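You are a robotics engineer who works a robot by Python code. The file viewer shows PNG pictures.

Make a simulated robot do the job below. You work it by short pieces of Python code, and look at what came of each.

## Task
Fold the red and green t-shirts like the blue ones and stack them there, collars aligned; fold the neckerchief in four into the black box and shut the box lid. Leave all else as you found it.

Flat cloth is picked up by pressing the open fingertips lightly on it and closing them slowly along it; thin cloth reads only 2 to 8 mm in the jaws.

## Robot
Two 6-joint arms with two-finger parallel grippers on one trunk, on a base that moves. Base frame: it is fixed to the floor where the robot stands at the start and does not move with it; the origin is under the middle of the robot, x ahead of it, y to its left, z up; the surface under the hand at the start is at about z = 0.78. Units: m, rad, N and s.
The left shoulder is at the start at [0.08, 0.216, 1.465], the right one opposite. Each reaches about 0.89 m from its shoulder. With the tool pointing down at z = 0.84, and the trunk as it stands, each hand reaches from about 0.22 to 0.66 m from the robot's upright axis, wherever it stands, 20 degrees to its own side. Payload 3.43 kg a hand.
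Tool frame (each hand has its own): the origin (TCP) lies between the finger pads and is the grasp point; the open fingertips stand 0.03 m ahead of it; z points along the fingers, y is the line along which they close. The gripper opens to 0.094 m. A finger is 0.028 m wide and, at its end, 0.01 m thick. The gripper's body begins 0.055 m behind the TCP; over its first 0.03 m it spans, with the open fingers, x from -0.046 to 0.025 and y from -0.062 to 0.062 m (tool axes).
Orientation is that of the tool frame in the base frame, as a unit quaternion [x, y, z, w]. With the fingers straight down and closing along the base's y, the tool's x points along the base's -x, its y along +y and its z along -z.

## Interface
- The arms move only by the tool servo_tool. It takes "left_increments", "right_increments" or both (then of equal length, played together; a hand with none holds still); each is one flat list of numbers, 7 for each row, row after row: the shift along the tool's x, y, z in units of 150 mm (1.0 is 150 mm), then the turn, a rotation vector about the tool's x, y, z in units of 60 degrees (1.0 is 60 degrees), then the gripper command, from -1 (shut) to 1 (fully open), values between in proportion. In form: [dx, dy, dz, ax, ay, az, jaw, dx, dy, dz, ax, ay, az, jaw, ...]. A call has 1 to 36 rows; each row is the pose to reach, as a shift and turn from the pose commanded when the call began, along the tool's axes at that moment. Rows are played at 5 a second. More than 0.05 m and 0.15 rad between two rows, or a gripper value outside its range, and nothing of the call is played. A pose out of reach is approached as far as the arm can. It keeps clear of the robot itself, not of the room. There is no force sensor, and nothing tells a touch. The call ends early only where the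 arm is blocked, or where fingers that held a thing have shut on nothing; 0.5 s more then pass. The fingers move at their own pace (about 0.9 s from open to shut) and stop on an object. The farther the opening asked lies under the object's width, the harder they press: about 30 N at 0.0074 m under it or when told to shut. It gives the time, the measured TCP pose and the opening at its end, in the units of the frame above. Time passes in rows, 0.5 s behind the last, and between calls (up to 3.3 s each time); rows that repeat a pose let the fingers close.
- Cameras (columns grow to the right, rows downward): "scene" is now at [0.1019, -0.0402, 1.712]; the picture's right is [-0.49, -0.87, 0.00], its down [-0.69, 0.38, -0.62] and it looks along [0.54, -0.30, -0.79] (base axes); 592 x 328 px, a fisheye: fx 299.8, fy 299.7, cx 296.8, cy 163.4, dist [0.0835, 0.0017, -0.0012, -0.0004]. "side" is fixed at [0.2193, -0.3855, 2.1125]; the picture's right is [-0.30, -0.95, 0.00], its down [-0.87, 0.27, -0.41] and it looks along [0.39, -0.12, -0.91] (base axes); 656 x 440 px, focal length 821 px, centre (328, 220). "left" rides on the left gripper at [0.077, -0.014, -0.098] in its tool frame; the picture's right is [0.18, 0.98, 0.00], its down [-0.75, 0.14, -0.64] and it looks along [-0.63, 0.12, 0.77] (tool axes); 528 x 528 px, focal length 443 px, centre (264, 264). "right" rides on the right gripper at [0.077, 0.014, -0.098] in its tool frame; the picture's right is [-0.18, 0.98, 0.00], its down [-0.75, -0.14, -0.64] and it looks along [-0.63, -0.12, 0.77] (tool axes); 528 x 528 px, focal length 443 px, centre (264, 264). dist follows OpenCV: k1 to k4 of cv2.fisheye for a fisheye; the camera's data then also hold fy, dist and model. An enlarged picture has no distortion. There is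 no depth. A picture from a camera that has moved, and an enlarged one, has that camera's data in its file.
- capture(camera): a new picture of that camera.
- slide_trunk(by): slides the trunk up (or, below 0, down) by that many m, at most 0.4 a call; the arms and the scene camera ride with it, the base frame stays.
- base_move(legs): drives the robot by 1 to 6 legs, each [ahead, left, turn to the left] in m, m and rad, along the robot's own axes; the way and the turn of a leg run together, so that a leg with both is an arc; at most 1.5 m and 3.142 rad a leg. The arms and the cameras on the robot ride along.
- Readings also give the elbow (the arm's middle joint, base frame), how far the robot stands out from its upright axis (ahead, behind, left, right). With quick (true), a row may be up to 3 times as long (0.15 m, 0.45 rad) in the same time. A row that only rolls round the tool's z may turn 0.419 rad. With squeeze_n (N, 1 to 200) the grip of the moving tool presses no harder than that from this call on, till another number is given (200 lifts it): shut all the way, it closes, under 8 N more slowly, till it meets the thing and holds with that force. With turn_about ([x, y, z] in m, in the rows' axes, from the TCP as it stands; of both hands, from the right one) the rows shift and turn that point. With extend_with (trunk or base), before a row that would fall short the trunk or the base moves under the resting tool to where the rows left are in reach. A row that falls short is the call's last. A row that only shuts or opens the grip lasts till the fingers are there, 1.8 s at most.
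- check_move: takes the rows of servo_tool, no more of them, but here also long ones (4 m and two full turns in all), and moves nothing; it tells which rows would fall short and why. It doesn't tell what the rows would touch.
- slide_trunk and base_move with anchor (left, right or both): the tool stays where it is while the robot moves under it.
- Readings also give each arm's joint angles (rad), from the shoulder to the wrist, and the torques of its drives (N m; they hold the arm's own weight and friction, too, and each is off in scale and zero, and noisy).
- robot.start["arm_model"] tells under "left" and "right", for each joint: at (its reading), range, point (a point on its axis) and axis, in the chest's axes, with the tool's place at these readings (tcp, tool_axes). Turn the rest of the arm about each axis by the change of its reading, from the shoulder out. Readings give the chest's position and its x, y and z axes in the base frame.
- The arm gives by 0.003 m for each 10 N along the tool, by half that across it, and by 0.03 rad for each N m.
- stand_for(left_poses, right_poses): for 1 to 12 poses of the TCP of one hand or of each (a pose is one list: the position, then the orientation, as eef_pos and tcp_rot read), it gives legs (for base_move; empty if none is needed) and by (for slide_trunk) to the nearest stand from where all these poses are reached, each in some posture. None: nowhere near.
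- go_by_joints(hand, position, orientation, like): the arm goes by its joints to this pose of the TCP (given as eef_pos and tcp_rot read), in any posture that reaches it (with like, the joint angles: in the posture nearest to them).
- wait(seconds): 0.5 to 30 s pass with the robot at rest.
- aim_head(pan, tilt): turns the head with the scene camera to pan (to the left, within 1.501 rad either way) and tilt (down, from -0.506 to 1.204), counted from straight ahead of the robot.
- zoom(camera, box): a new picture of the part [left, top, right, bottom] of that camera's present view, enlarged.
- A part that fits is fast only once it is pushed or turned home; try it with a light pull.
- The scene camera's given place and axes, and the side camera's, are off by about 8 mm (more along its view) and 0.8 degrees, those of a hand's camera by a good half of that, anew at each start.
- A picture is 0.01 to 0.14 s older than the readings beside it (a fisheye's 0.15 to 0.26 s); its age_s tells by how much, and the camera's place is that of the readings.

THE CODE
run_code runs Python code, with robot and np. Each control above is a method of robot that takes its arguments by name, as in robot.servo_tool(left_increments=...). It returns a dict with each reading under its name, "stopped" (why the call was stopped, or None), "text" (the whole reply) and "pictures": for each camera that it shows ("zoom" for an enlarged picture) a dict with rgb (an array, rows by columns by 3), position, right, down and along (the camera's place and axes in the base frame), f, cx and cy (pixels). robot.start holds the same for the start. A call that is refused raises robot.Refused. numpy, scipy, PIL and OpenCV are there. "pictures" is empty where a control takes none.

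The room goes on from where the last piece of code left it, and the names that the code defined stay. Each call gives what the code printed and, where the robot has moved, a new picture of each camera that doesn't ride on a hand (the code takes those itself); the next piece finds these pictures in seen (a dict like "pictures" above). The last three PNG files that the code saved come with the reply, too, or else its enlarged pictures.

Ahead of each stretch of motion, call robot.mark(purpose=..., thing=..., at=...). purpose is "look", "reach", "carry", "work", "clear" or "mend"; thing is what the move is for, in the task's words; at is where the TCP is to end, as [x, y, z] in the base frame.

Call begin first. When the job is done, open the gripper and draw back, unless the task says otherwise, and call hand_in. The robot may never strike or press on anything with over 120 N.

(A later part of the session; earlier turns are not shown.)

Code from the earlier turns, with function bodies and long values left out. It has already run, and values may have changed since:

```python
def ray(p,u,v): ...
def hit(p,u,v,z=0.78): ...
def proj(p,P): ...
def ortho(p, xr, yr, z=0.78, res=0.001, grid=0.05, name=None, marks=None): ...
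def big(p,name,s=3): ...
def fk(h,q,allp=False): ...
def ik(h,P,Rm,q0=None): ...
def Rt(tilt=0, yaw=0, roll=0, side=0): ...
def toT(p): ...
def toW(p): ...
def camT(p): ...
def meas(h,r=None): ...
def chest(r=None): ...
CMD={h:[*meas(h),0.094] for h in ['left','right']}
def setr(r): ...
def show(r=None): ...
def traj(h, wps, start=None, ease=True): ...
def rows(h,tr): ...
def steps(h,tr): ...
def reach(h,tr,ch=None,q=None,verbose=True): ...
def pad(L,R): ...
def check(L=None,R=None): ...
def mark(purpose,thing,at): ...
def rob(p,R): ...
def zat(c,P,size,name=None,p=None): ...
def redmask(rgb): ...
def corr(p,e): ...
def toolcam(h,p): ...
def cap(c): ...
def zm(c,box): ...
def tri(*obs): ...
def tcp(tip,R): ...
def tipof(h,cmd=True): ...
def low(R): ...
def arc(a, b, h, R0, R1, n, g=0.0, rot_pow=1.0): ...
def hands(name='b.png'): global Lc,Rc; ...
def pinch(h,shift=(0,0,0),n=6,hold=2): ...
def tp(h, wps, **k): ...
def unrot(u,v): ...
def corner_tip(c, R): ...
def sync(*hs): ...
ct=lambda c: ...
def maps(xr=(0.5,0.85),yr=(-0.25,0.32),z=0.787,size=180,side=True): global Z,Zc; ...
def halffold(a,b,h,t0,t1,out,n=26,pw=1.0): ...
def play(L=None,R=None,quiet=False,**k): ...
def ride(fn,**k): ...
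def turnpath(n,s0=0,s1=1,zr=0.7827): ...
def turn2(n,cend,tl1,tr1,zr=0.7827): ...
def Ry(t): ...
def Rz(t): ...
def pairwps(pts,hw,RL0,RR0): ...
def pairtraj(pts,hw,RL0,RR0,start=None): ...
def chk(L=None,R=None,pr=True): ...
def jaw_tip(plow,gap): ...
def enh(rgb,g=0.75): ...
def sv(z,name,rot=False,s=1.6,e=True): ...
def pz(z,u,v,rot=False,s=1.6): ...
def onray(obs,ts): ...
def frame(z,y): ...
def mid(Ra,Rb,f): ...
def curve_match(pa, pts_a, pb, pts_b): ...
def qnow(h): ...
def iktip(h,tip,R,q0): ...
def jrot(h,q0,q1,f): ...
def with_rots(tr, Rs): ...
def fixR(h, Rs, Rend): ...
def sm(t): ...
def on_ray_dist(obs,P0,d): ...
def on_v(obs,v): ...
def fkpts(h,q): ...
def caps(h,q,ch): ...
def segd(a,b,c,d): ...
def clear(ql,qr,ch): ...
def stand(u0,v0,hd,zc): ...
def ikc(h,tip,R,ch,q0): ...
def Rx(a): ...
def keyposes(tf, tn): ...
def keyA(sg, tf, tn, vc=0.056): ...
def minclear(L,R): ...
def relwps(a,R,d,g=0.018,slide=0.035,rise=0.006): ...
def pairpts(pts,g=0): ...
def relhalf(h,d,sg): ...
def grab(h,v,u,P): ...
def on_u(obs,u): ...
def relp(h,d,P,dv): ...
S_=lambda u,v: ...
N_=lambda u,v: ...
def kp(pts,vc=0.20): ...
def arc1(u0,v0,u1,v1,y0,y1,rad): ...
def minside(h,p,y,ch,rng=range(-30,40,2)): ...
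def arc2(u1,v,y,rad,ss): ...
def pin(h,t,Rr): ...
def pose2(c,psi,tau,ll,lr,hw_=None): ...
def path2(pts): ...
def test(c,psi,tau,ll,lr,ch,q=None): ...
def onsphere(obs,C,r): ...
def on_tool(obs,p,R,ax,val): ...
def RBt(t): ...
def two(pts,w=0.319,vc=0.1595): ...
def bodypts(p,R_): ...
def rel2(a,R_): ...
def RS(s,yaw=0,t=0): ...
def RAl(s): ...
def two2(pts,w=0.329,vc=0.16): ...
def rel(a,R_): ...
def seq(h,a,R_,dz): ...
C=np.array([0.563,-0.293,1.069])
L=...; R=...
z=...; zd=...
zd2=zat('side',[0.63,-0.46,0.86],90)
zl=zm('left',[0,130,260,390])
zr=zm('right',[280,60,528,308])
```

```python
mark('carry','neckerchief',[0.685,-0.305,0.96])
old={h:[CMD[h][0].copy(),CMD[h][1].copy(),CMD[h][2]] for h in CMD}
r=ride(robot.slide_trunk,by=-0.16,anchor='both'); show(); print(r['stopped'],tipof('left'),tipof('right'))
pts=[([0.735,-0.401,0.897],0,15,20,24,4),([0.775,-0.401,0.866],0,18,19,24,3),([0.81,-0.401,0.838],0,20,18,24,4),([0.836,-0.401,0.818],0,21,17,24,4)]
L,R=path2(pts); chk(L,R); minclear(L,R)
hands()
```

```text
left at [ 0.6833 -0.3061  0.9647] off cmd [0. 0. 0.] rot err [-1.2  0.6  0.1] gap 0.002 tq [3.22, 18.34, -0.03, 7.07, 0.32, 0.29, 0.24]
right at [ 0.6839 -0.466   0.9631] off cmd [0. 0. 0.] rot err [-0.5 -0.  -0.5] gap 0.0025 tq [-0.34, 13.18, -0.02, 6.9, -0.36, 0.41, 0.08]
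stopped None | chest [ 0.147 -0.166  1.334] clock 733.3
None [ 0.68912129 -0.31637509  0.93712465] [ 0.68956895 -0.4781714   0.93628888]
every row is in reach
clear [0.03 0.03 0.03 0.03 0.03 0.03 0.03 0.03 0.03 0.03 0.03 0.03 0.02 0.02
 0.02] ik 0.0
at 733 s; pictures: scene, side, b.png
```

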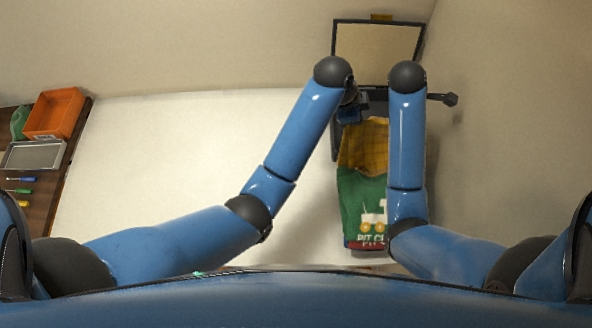

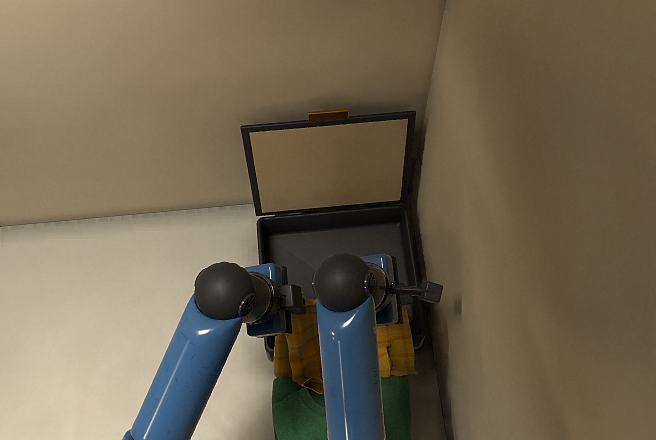

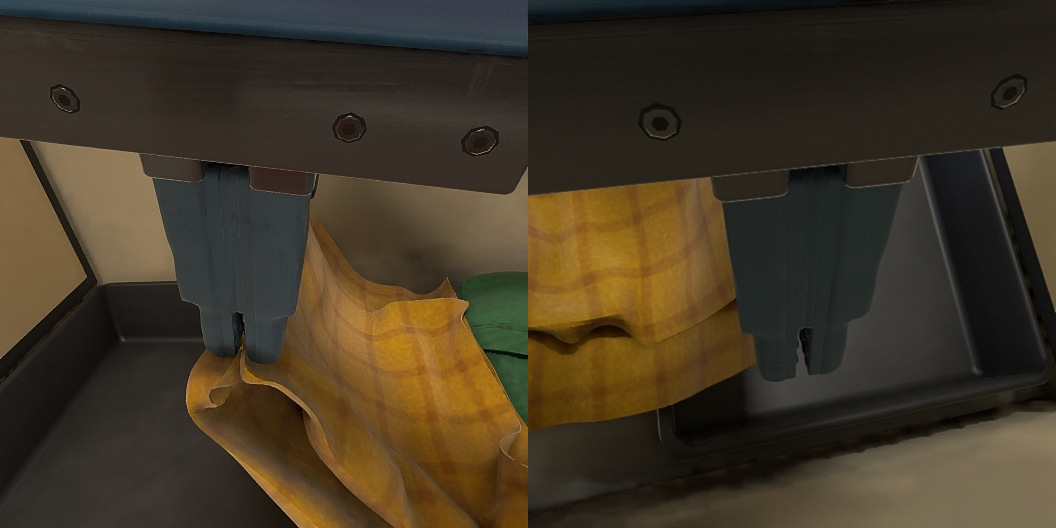

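```python
hw=0.0812
L,R=path2(pts)
if chk(L,R):
    mark('carry','neckerchief',[0.826,-0.31,0.845])
    play(L,R)
    z=zat('scene',[0.76,-0.37,0.81],80); sv(z,'a.png')
    zd=zat('side',[0.76,-0.385,0.81],220); sv(zd,'c.png'); hands()
```

```text
every row is in reach
left at [ 0.8246 -0.3136  0.8434] off cmd [-1.1 -2.5 -1.4] rot err [-1.1  0.7 -0. ] gap 0.002 tq [2.81, 23.57, 0.12, 6.84, 0.19, 0.24, 0.2]
right at [ 0.826  -0.4733  0.843 ] off cmd [-0.2 -3.3 -0.6] rot err [-0.6  0.1 -0.6] gap 0.0025 tq [-0.05, 17.1, -0.04, 8.3, -0.49, 0.46, 0.0]
stopped None | chest [ 0.147 -0.166  1.334] clock 737.3
at 737 s; pictures: scene, side, a.png, c.png, b.png
```

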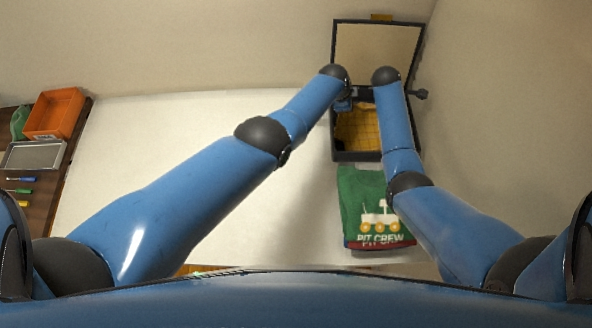

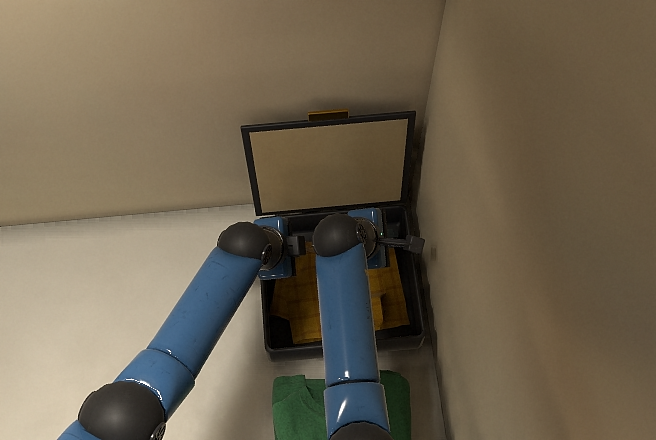

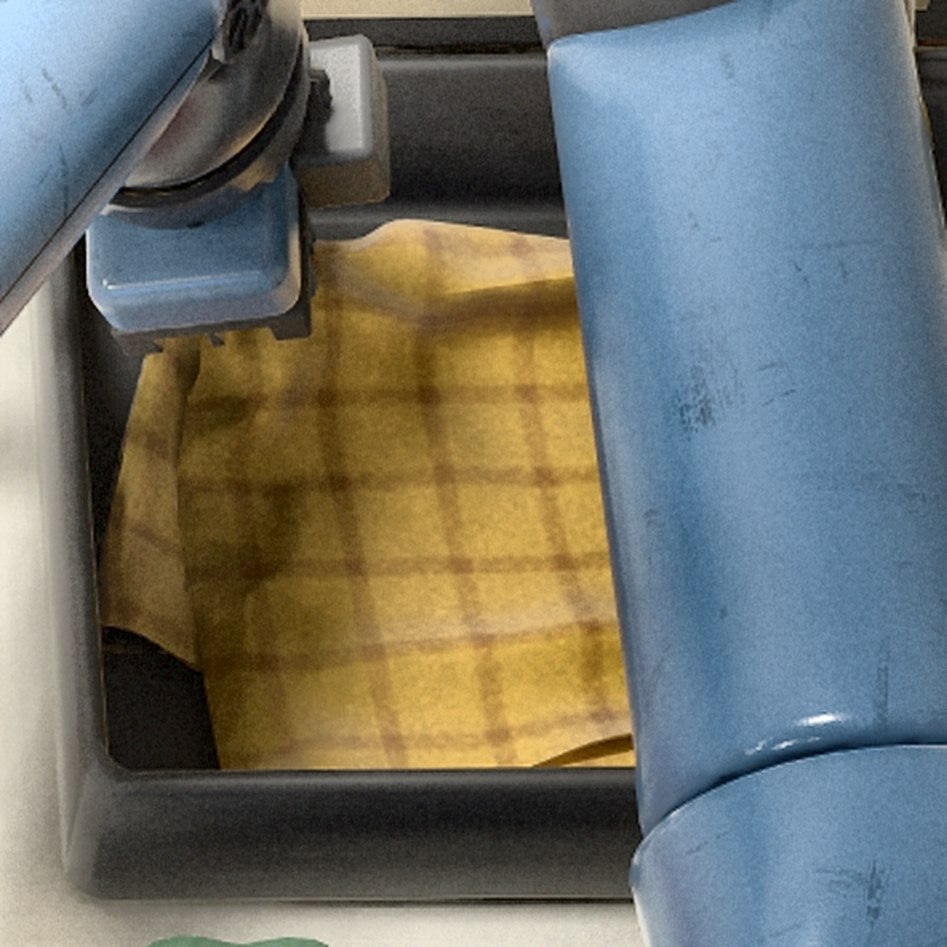

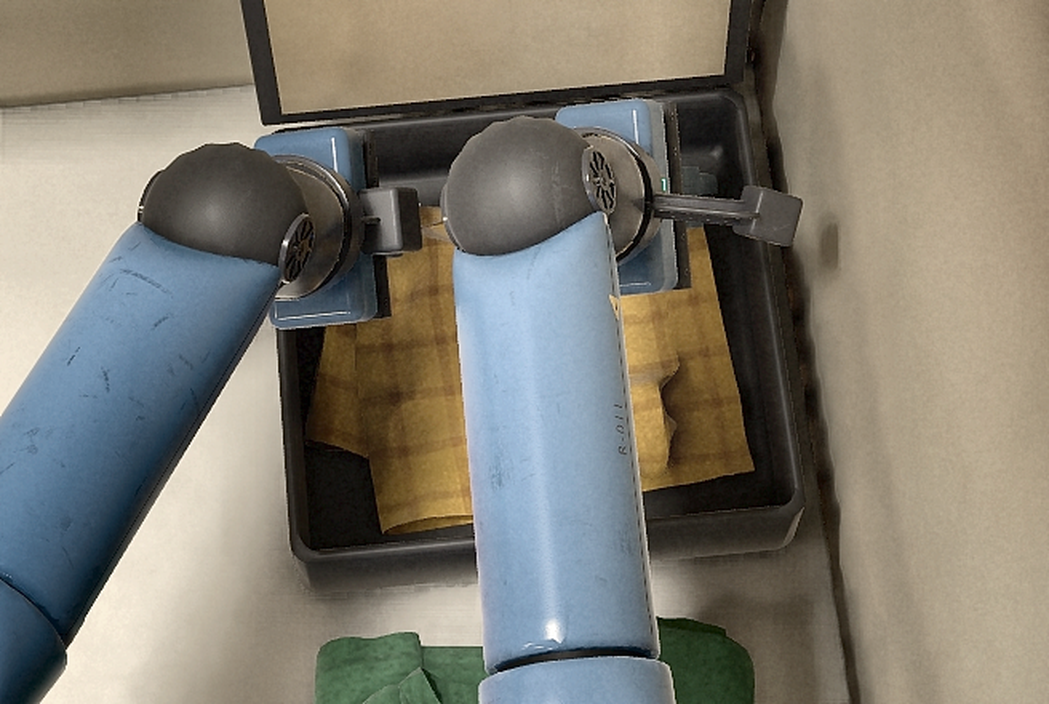

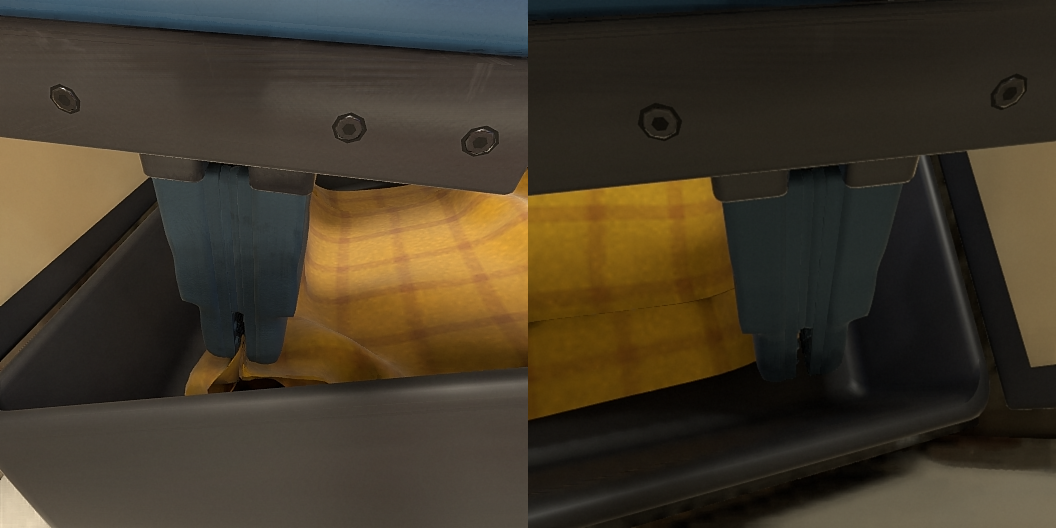

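```python
for nm,(a,b) in dict(farL=(308,440),farE=(370,460),nearL=(383,533),NI=(753,470),NO=(668,470),rimNL=(305,550),rimNR=(790,503)).items():
    print(nm,hit(*pz(zd,a,b),z=0.847 if nm.startswith('rim') else 0.792).round(3))
print('farL',tri(pz(zd,308,440),pz(z,103,626)),'farE',tri(pz(zd,370,460),pz(z,200,668)))
z2=zat('scene',[0.745,-0.30,0.79],40); sv(z2,'a.png')
zd2=zat('side',[0.72,-0.31,0.79],80); sv(zd2,'c.png')
zl=zm('left',[200,80,400,280]); sv(zl,'b.png',True,1.8)
```

```text
farL [ 0.728 -0.267  0.792]
farE [ 0.714 -0.299  0.792]
nearL [ 0.675 -0.303  0.792]
NI [ 0.69  -0.498  0.792]
NO [ 0.694 -0.454  0.792]
rimNL [ 0.654 -0.265  0.847]
rimNR [ 0.655 -0.507  0.847]
farL (array([ 0.7239, -0.2689,  0.8035]), [1.3, 1.3]) farE (array([ 0.7146, -0.298 ,  0.7939]), [1.3, 1.3])
at 737 s; pictures: a.png, c.png, b.png
```

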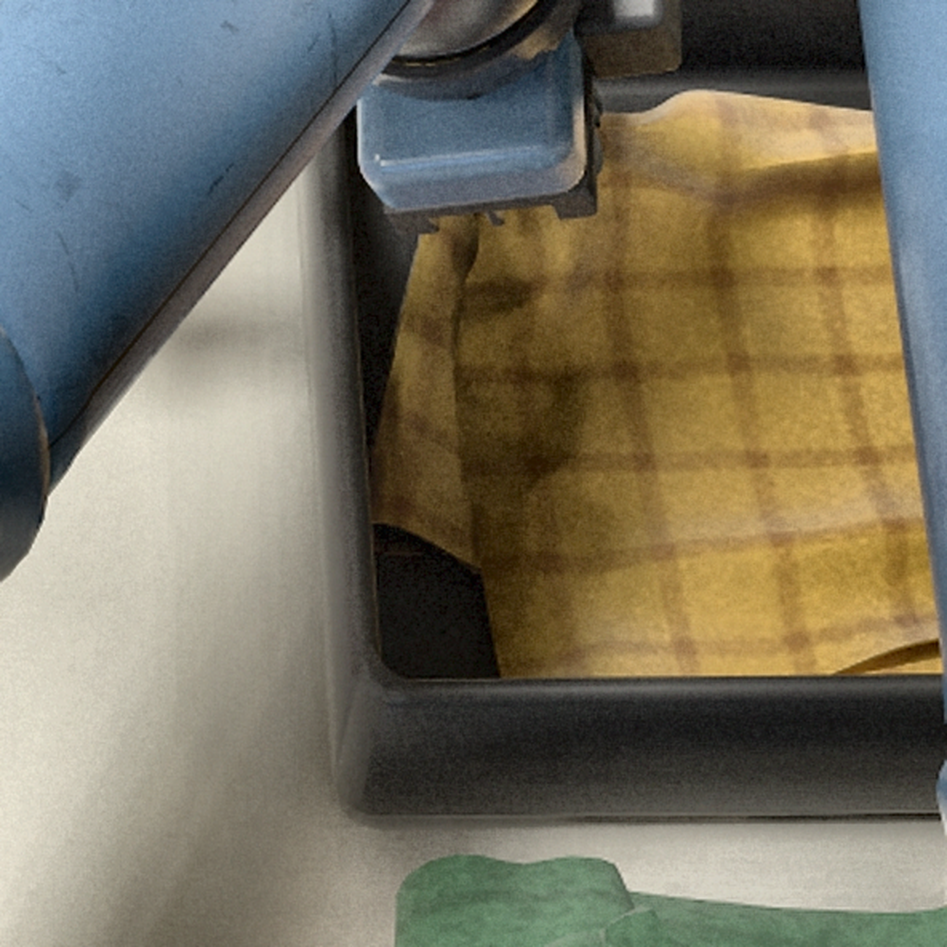

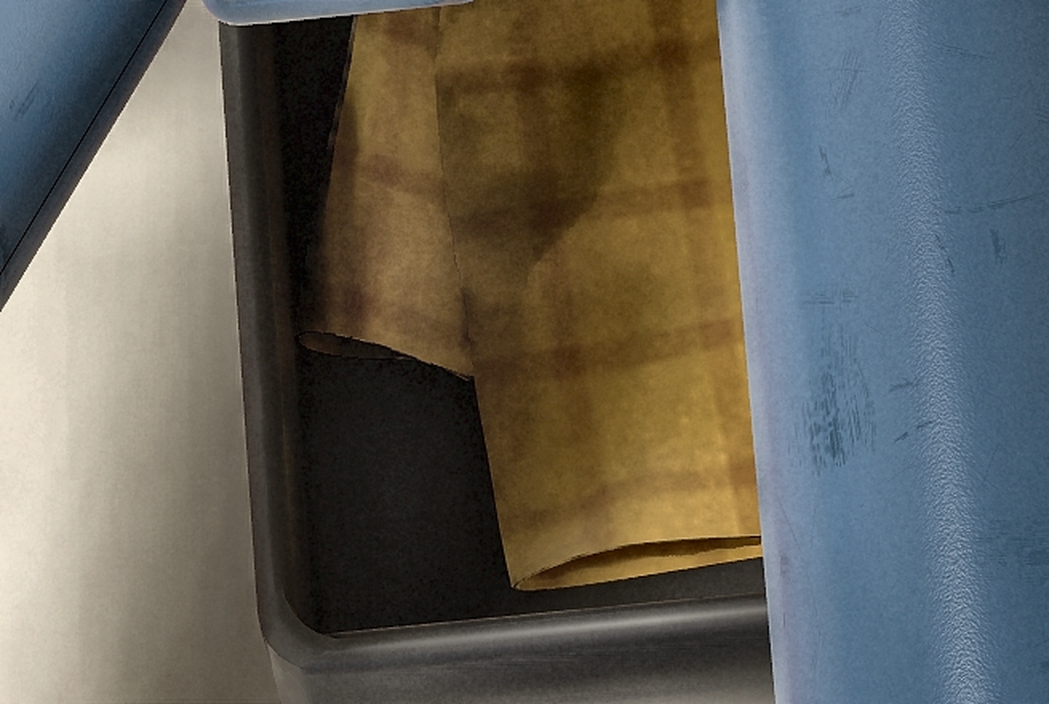

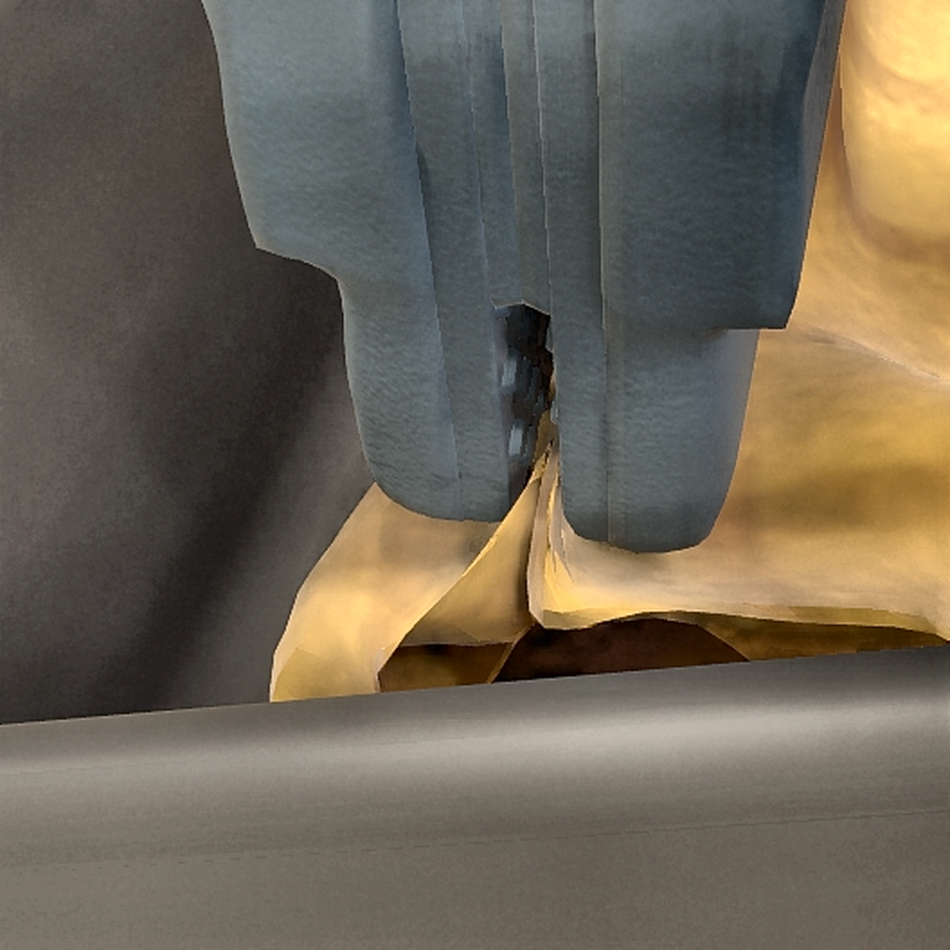

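```python
zd2=zat('side',[0.71,-0.46,0.79],70); sv(zd2,'a.png')
zd3=zat('side',[0.83,-0.40,0.81],110); sv(zd3,'c.png')
zl=zm('left',[0,150,260,410]); sv(zl,'b.png',True,1.8)
```

```text
at 737 s; pictures: a.png, c.png, b.png
```

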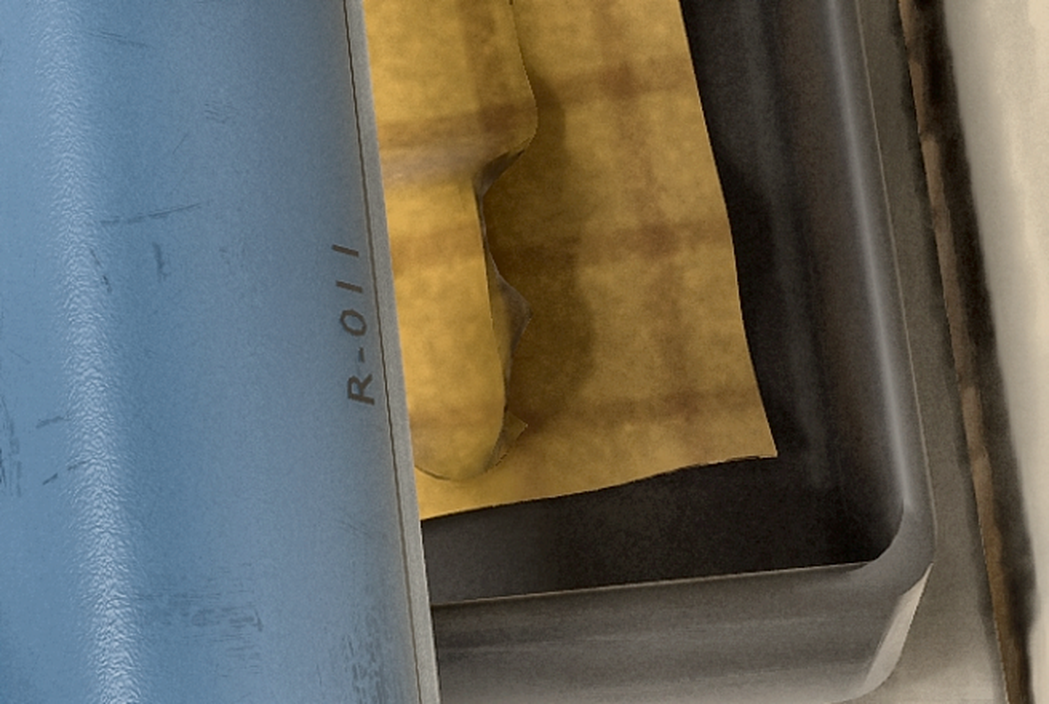

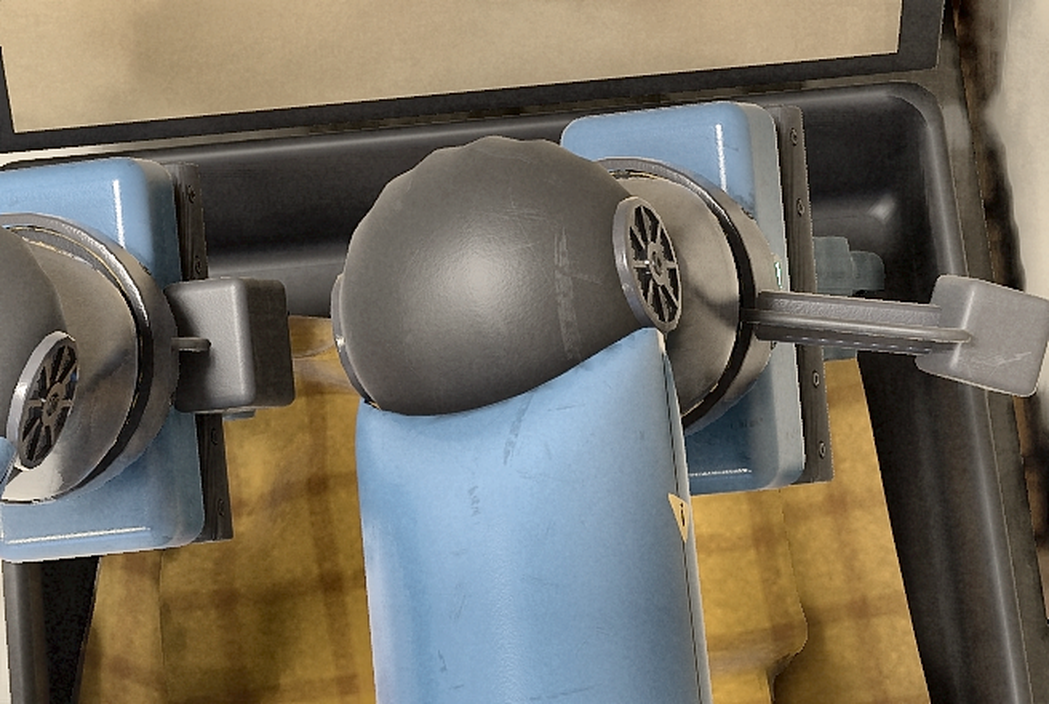

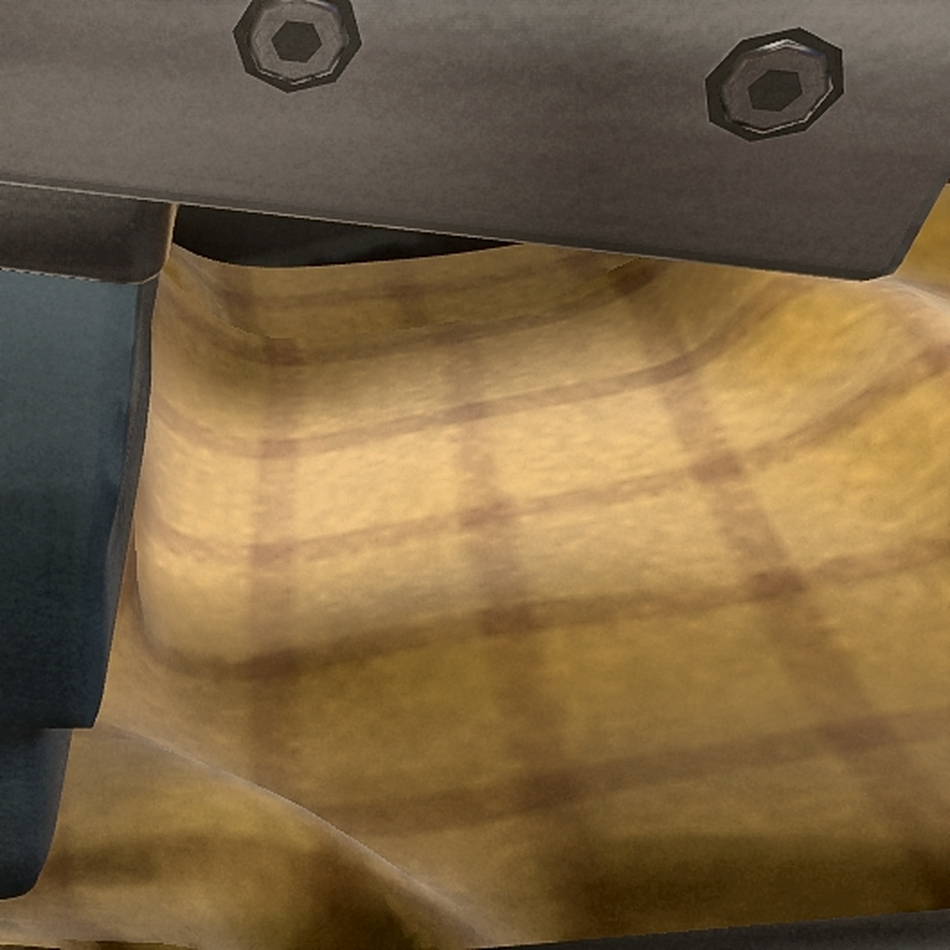

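```python
def hitv(obs,v):
    p,a,b=obs; d=ray(p,a,b); o=np.array(p['position']); return (o+d*(v-o[1])/d[1]).round(4)
zl=zm('left',[200,80,400,280])
print('tips',meas('left') if False else '',tipof('left'),tipof('right'))
print('O',[hitv(pz(zl,535,620,True,1.8),v) for v in (-0.298,-0.305)])
print('hook',[hitv(pz(zl,272,670,True,1.8),v) for v in (-0.30,-0.31,-0.32)])
print('far finger',hitv(pz(zl,350,420,True,1.8),-0.306))
# back wall: inner top edge and floor edge
print('L cam back rim',[hit(*pz(Lc,a,b,True,1),z=0.847).round(4) for a,b in [(150,205),(20,385)]])
print('L cam left rim inner edge',[hit(*pz(Lc,a,b,True,1),z=0.847).round(4) for a,b in [(60,408),(250,391),(500,370)]])
print('R cam back rim',[hit(*pz(Rc,a-528,b,True,1),z=0.847).round(4) for a,b in [(915,165),(965,360)]])
print('side back rim/floor',hit(*pz(zd3,250,170),z=0.847).round(4),hit(*pz(zd3,250,262),z=0.7835).round(4),'fold',hit(*pz(zd3,310,316),z=0.812).round(4))
print('lid bottom inner edge (Lc)',[hit(*pz(Lc,a,b,True,1),z=0.857).round(4) for a,b in [(150,197),(10,358)]])
for zc in (1.334,1.31,1.29):
    ch=stand(0.147,-0.166,0,zc)
    for u,zz in [(0.85,0.808),(0.858,0.80)]:
        print(zc,u,zz,[t for t in range(16,40,2) if ikc('left',[u,-0.32,zz],Ry(t)@Rt(16,-90),ch,qnow('left'))[1]<0.001])
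print(np.round(qnow('left'),2))
sv(Lc,'a.png',True,1.8); sv(Rc,'c.png',True,1.8)
```

```text
tips  [ 0.836  -0.3198  0.818 ] [ 0.836  -0.4822  0.818 ]
O [array([ 0.8316, -0.298 ,  0.8164]), array([ 0.8356, -0.305 ,  0.8098])]
hook [array([ 0.8527, -0.3   ,  0.8122]), array([ 0.8604, -0.31  ,  0.8025]), array([ 0.8681, -0.32  ,  0.7928])]
far finger [ 0.8428 -0.306   0.8276]
L cam back rim [array([ 0.8889, -0.3864,  0.847 ]), array([ 0.872 , -0.2701,  0.847 ])]
L cam left rim inner edge [array([ 0.854 , -0.2616,  0.847 ]), array([ 0.8108, -0.2621,  0.847 ]), array([ 0.7689, -0.2623,  0.847 ])]
R cam back rim [array([ 0.8759, -0.4377,  0.847 ]), array([ 0.8749, -0.5022,  0.847 ])]
side back rim/floor [ 0.8754 -0.3295  0.847 ] [ 0.8767 -0.3272  0.7835] fold [ 0.8469 -0.3421  0.812 ]
lid bottom inner edge (Lc) [array([ 0.8744, -0.3649,  0.857 ]), array([ 0.8661, -0.2679,  0.857 ])]
1.334 0.85 0.808 [28, 30, 32, 34, 36, 38]
1.334 0.858 0.8 [34, 36, 38]
1.31 0.85 0.808 [22, 24, 26, 28, 30, 32, 34, 36, 38]
1.31 0.858 0.8 [28, 30, 32, 34, 36, 38]
1.29 0.85 0.808 [20, 22, 24, 26, 28, 30, 32, 34, 36, 38]
1.29 0.858 0.8 [24, 26, 28, 30, 32, 34, 36, 38]
[-0.51  0.92  0.    0.4   0.14 -0.86 -1.18]
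at 737 s; pictures: a.png, c.png
```

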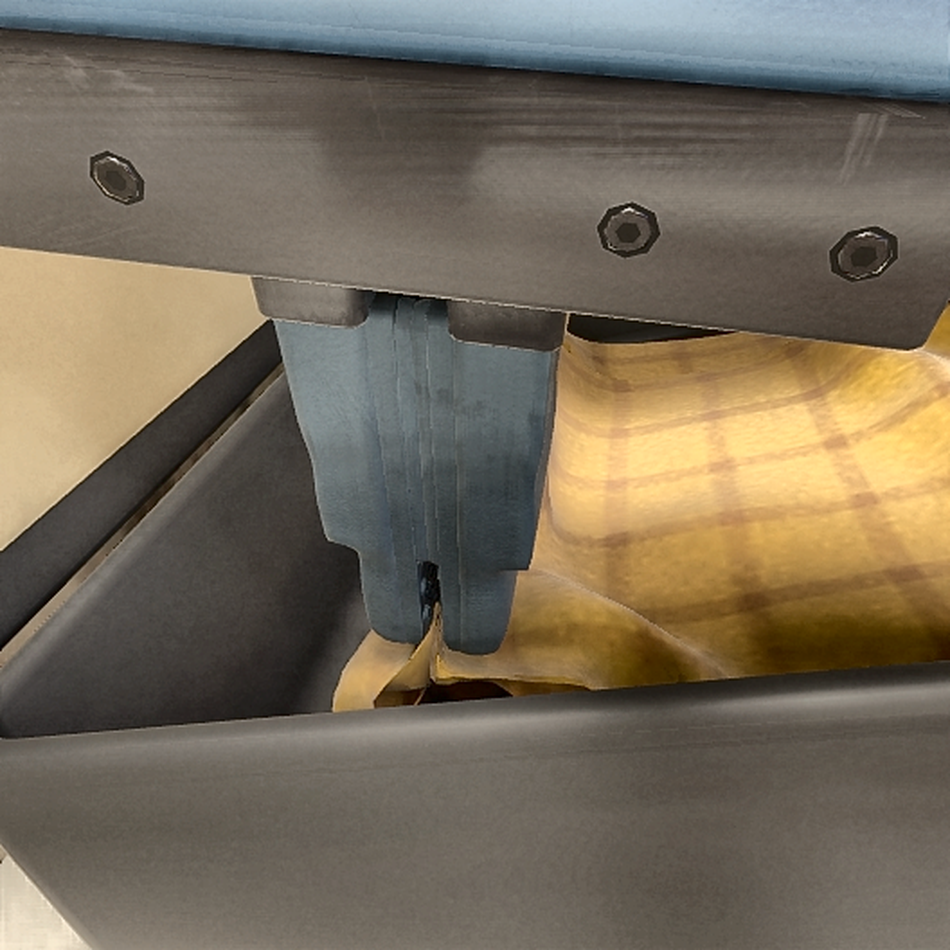

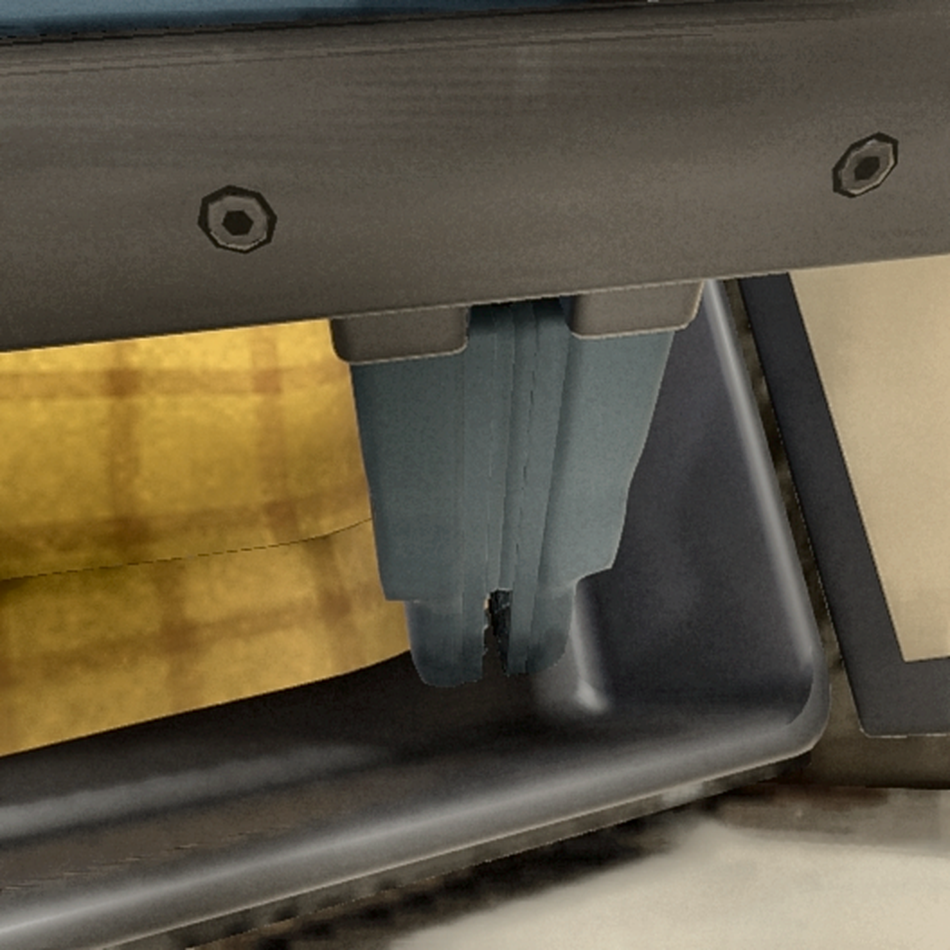

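```python
d=cap('side'); zs=zat('side',[0.89,-0.50,0.86],60); sv(zs,'a.png'); 
zs2=zat('side',[0.89,-0.27,0.86],60); sv(zs2,'c.png')
zs3=zat('side',[0.92,-0.385,1.09],130); sv(zs3,'b.png')
ch=stand(0.147,-0.166,0,1.289)
for (a,ta,ll),(b,tb) in [(([0.862,-0.3205,0.817],27,17),([0.836,-0.481,0.817],21)),(([0.863,-0.3205,0.80],27,17),([0.836,-0.481,0.806],21)),(([0.863,-0.3205,0.797],29,16),([0.836,-0.481,0.806],21))]:
    ql,e1=ikc('left',np.array(a),Ry(ta)@Rt(ll,-90),ch,qnow('left')); qr,e2=ikc('right',np.array(b),Ry(tb)@Rt(-24,90),ch,qnow('right'))
    print(np.round(ql,2),round(e1,4),np.round(qr,2),round(e2,4),round(clear(ql,qr,ch),3))
```

```text
[-0.51  0.86  0.    0.62  0.05 -0.93 -1.15] 0.0 [ 0.01  0.52  0.    1.24 -0.42 -1.41 -1.5 ] 0.0 0.024
[-0.51  0.91  0.    0.48  0.06 -0.84 -1.15] 0.0 [ 0.01  0.52  0.    1.2  -0.42 -1.38 -1.49] 0.0 0.026
[-0.53  0.88  0.    0.51  0.01 -0.82 -1.12] 0.0 [ 0.01  0.52  0.    1.2  -0.42 -1.38 -1.49] 0.0 0.023
at 737 s; pictures: a.png, c.png, b.png
```

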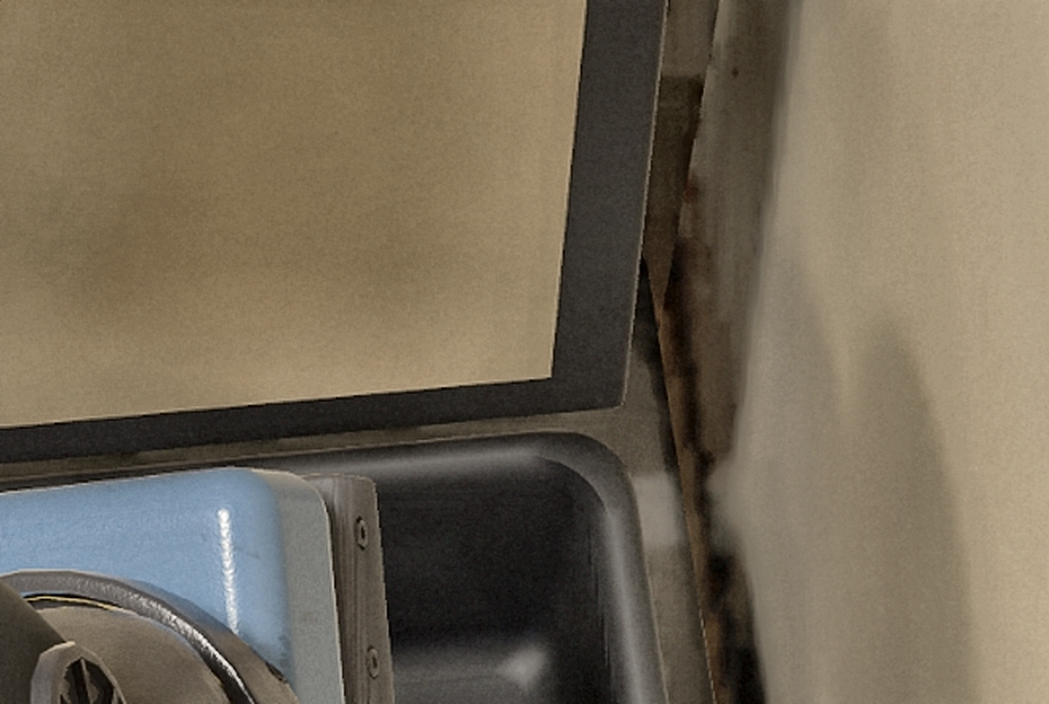

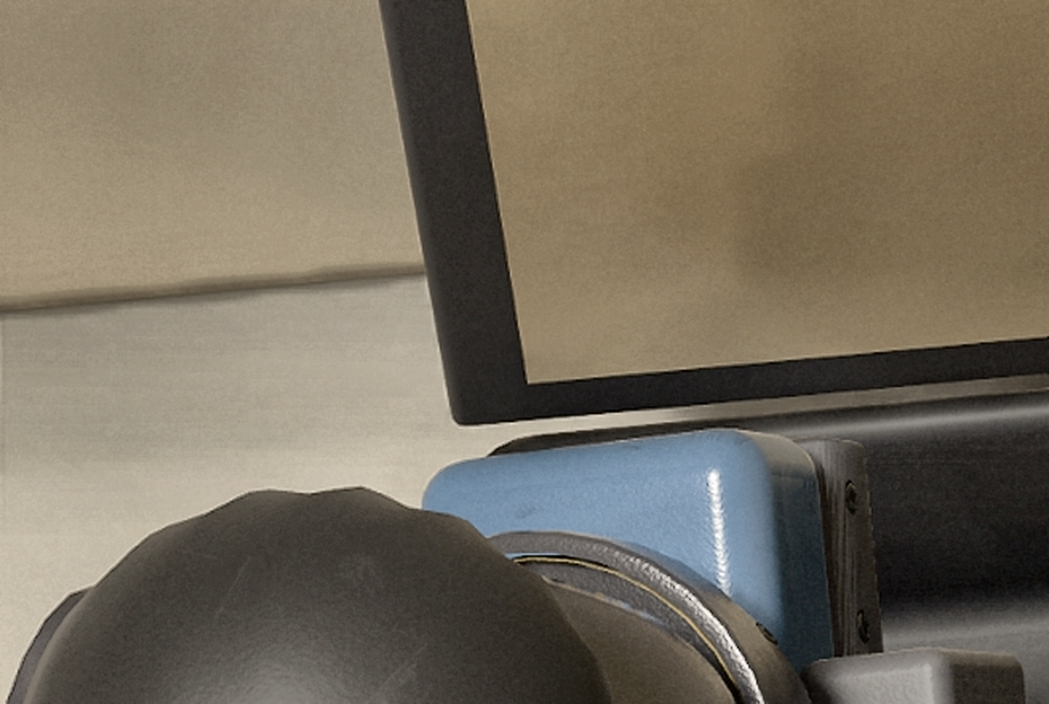

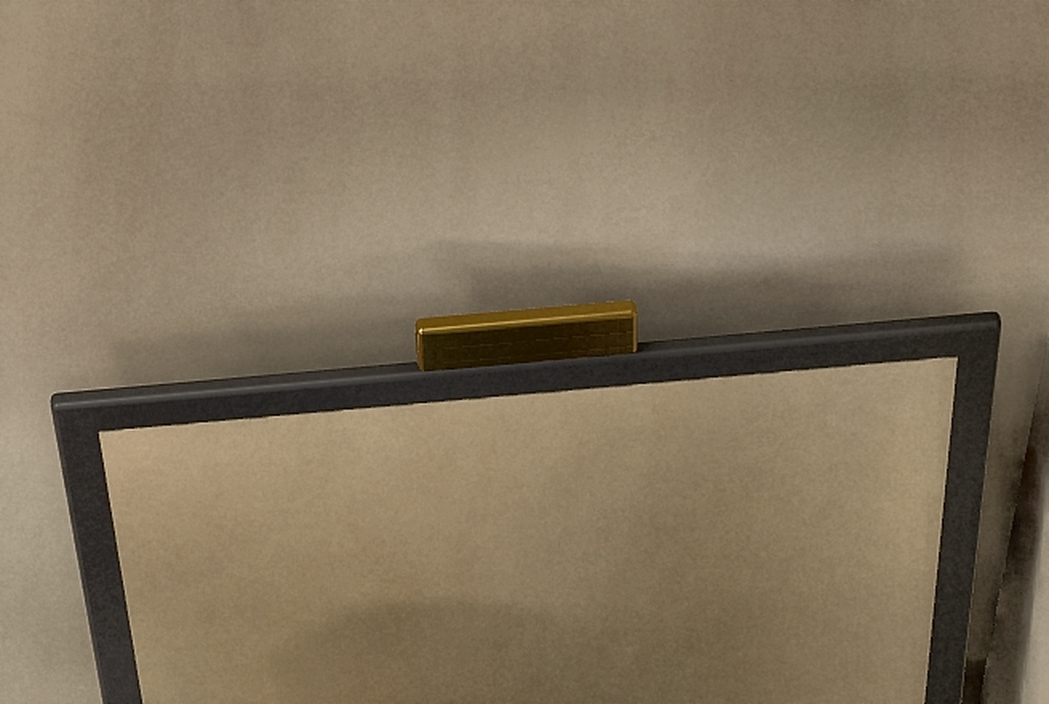

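```python
print('lid inner-lining BR',tri(pz(zs,552,378),pz(Rc,904,661,True,1.8)))
print('lid outer BR',tri(pz(zs,623,406),pz(Rc,862,734,True,1.8)))
s=cap('scene')
za=zat('scene',[0.92,-0.385,1.0],120); sv(za,'a.png')
```

```text
lid inner-lining BR (array([ 0.8892, -0.5055,  0.8563]), [1.8, 1.8])
lid outer BR (array([ 0.8888, -0.5166,  0.845 ]), [1.7, 1.7])
at 737 s; pictures: a.png
```

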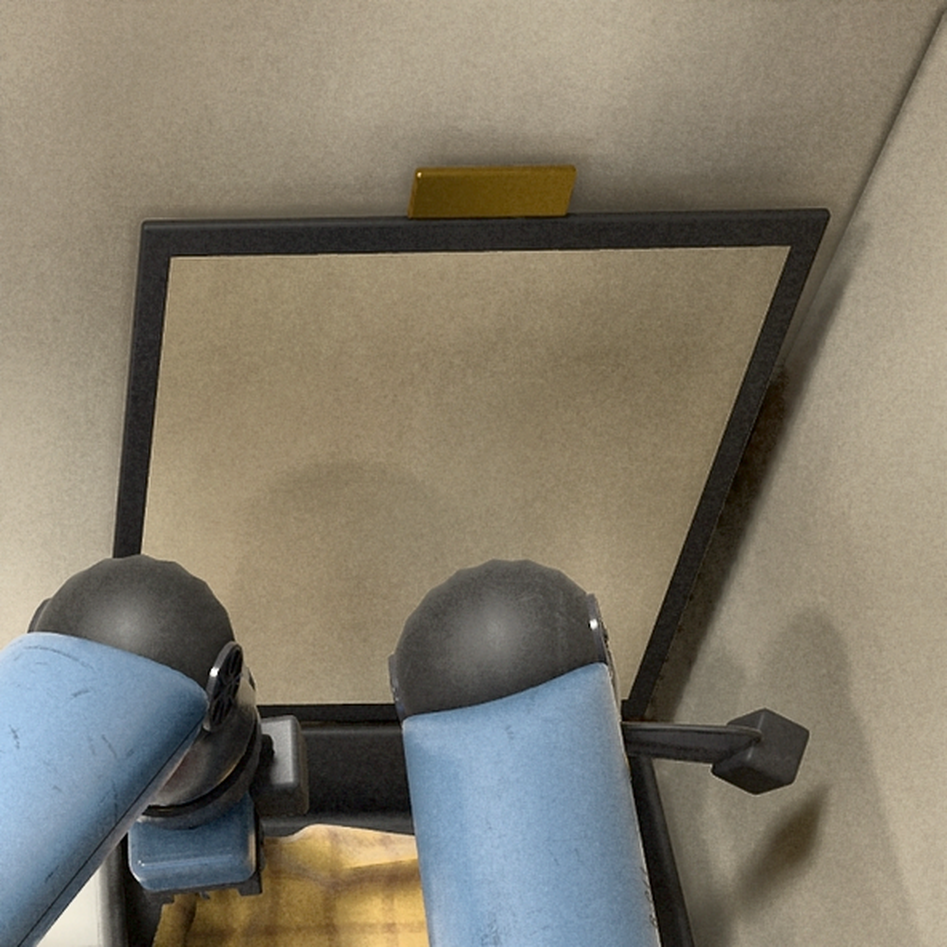

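```python
mark('work','neckerchief',[0.849,-0.312,0.843])
r=ride(robot.slide_trunk,by=-0.045,anchor='both'); show(); print(r['stopped'],tipof('left'),tipof('right'))
tl0,tr0=tipof('left'),tipof('right')
RL=Ry(26)@Rt(17,-90); RR=CMD['right'][1]
L=tp('left',[(np.array([0.861,tl0[1]-0.0005,0.818]),RL,0,4)])
R=tp('right',[(tr0+[-0.003,0.003,-0.002],RR,0,4)])
if chk(L,R) and minclear(L,R)>0.008:
    play(L,R); print(tipof('left'),tipof('right'))
    z=zat('scene',[0.76,-0.37,0.81],85); sv(z,'a.png')
    zd=zat('side',[0.76,-0.385,0.81],220); sv(zd,'c.png'); hands()
```

```text
left at [ 0.8248 -0.3138  0.8436] off cmd [0. 0. 0.] rot err [-1.1  0.7 -0. ] gap 0.002 tq [2.64, 23.59, -0.32, 7.52, 0.2, 0.34, 0.13]
right at [ 0.826  -0.4734  0.844 ] off cmd [0. 0. 0.] rot err [-0.6  0.1 -0.6] gap 0.0025 tq [-0.41, 17.44, -0.17, 7.87, -0.58, 0.49, 0.08]
stopped None | chest [ 0.147 -0.166  1.29 ] clock 738.6
None [ 0.83511081 -0.32259107  0.81681567] [ 0.83580872 -0.48555837  0.81841029]
every row is in reach
clear [0.02 0.02 0.02 0.02] ik 0.0
left at [ 0.8475 -0.3139  0.8429] off cmd [-0.9  0.4 -0.9] rot err [-1.1  0.7 -0.1] gap 0.002 tq [2.79, 23.9, -0.4, 7.55, 0.04, 0.4, 0.24]
right at [ 0.8227 -0.4703  0.841 ] off cmd [-0.3  0.1 -1. ] rot err [-0.6  0.1 -0.6] gap 0.0025 tq [-0.5, 17.53, -0.1, 8.05, -0.52, 0.38, 0.03]
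stopped None | chest [ 0.147 -0.166  1.29 ] clock 740.4
[ 0.861      -0.32309107  0.818     ] [ 0.83280872 -0.48255837  0.81641029]
at 740 s; pictures: scene, side, a.png, c.png, b.png
```

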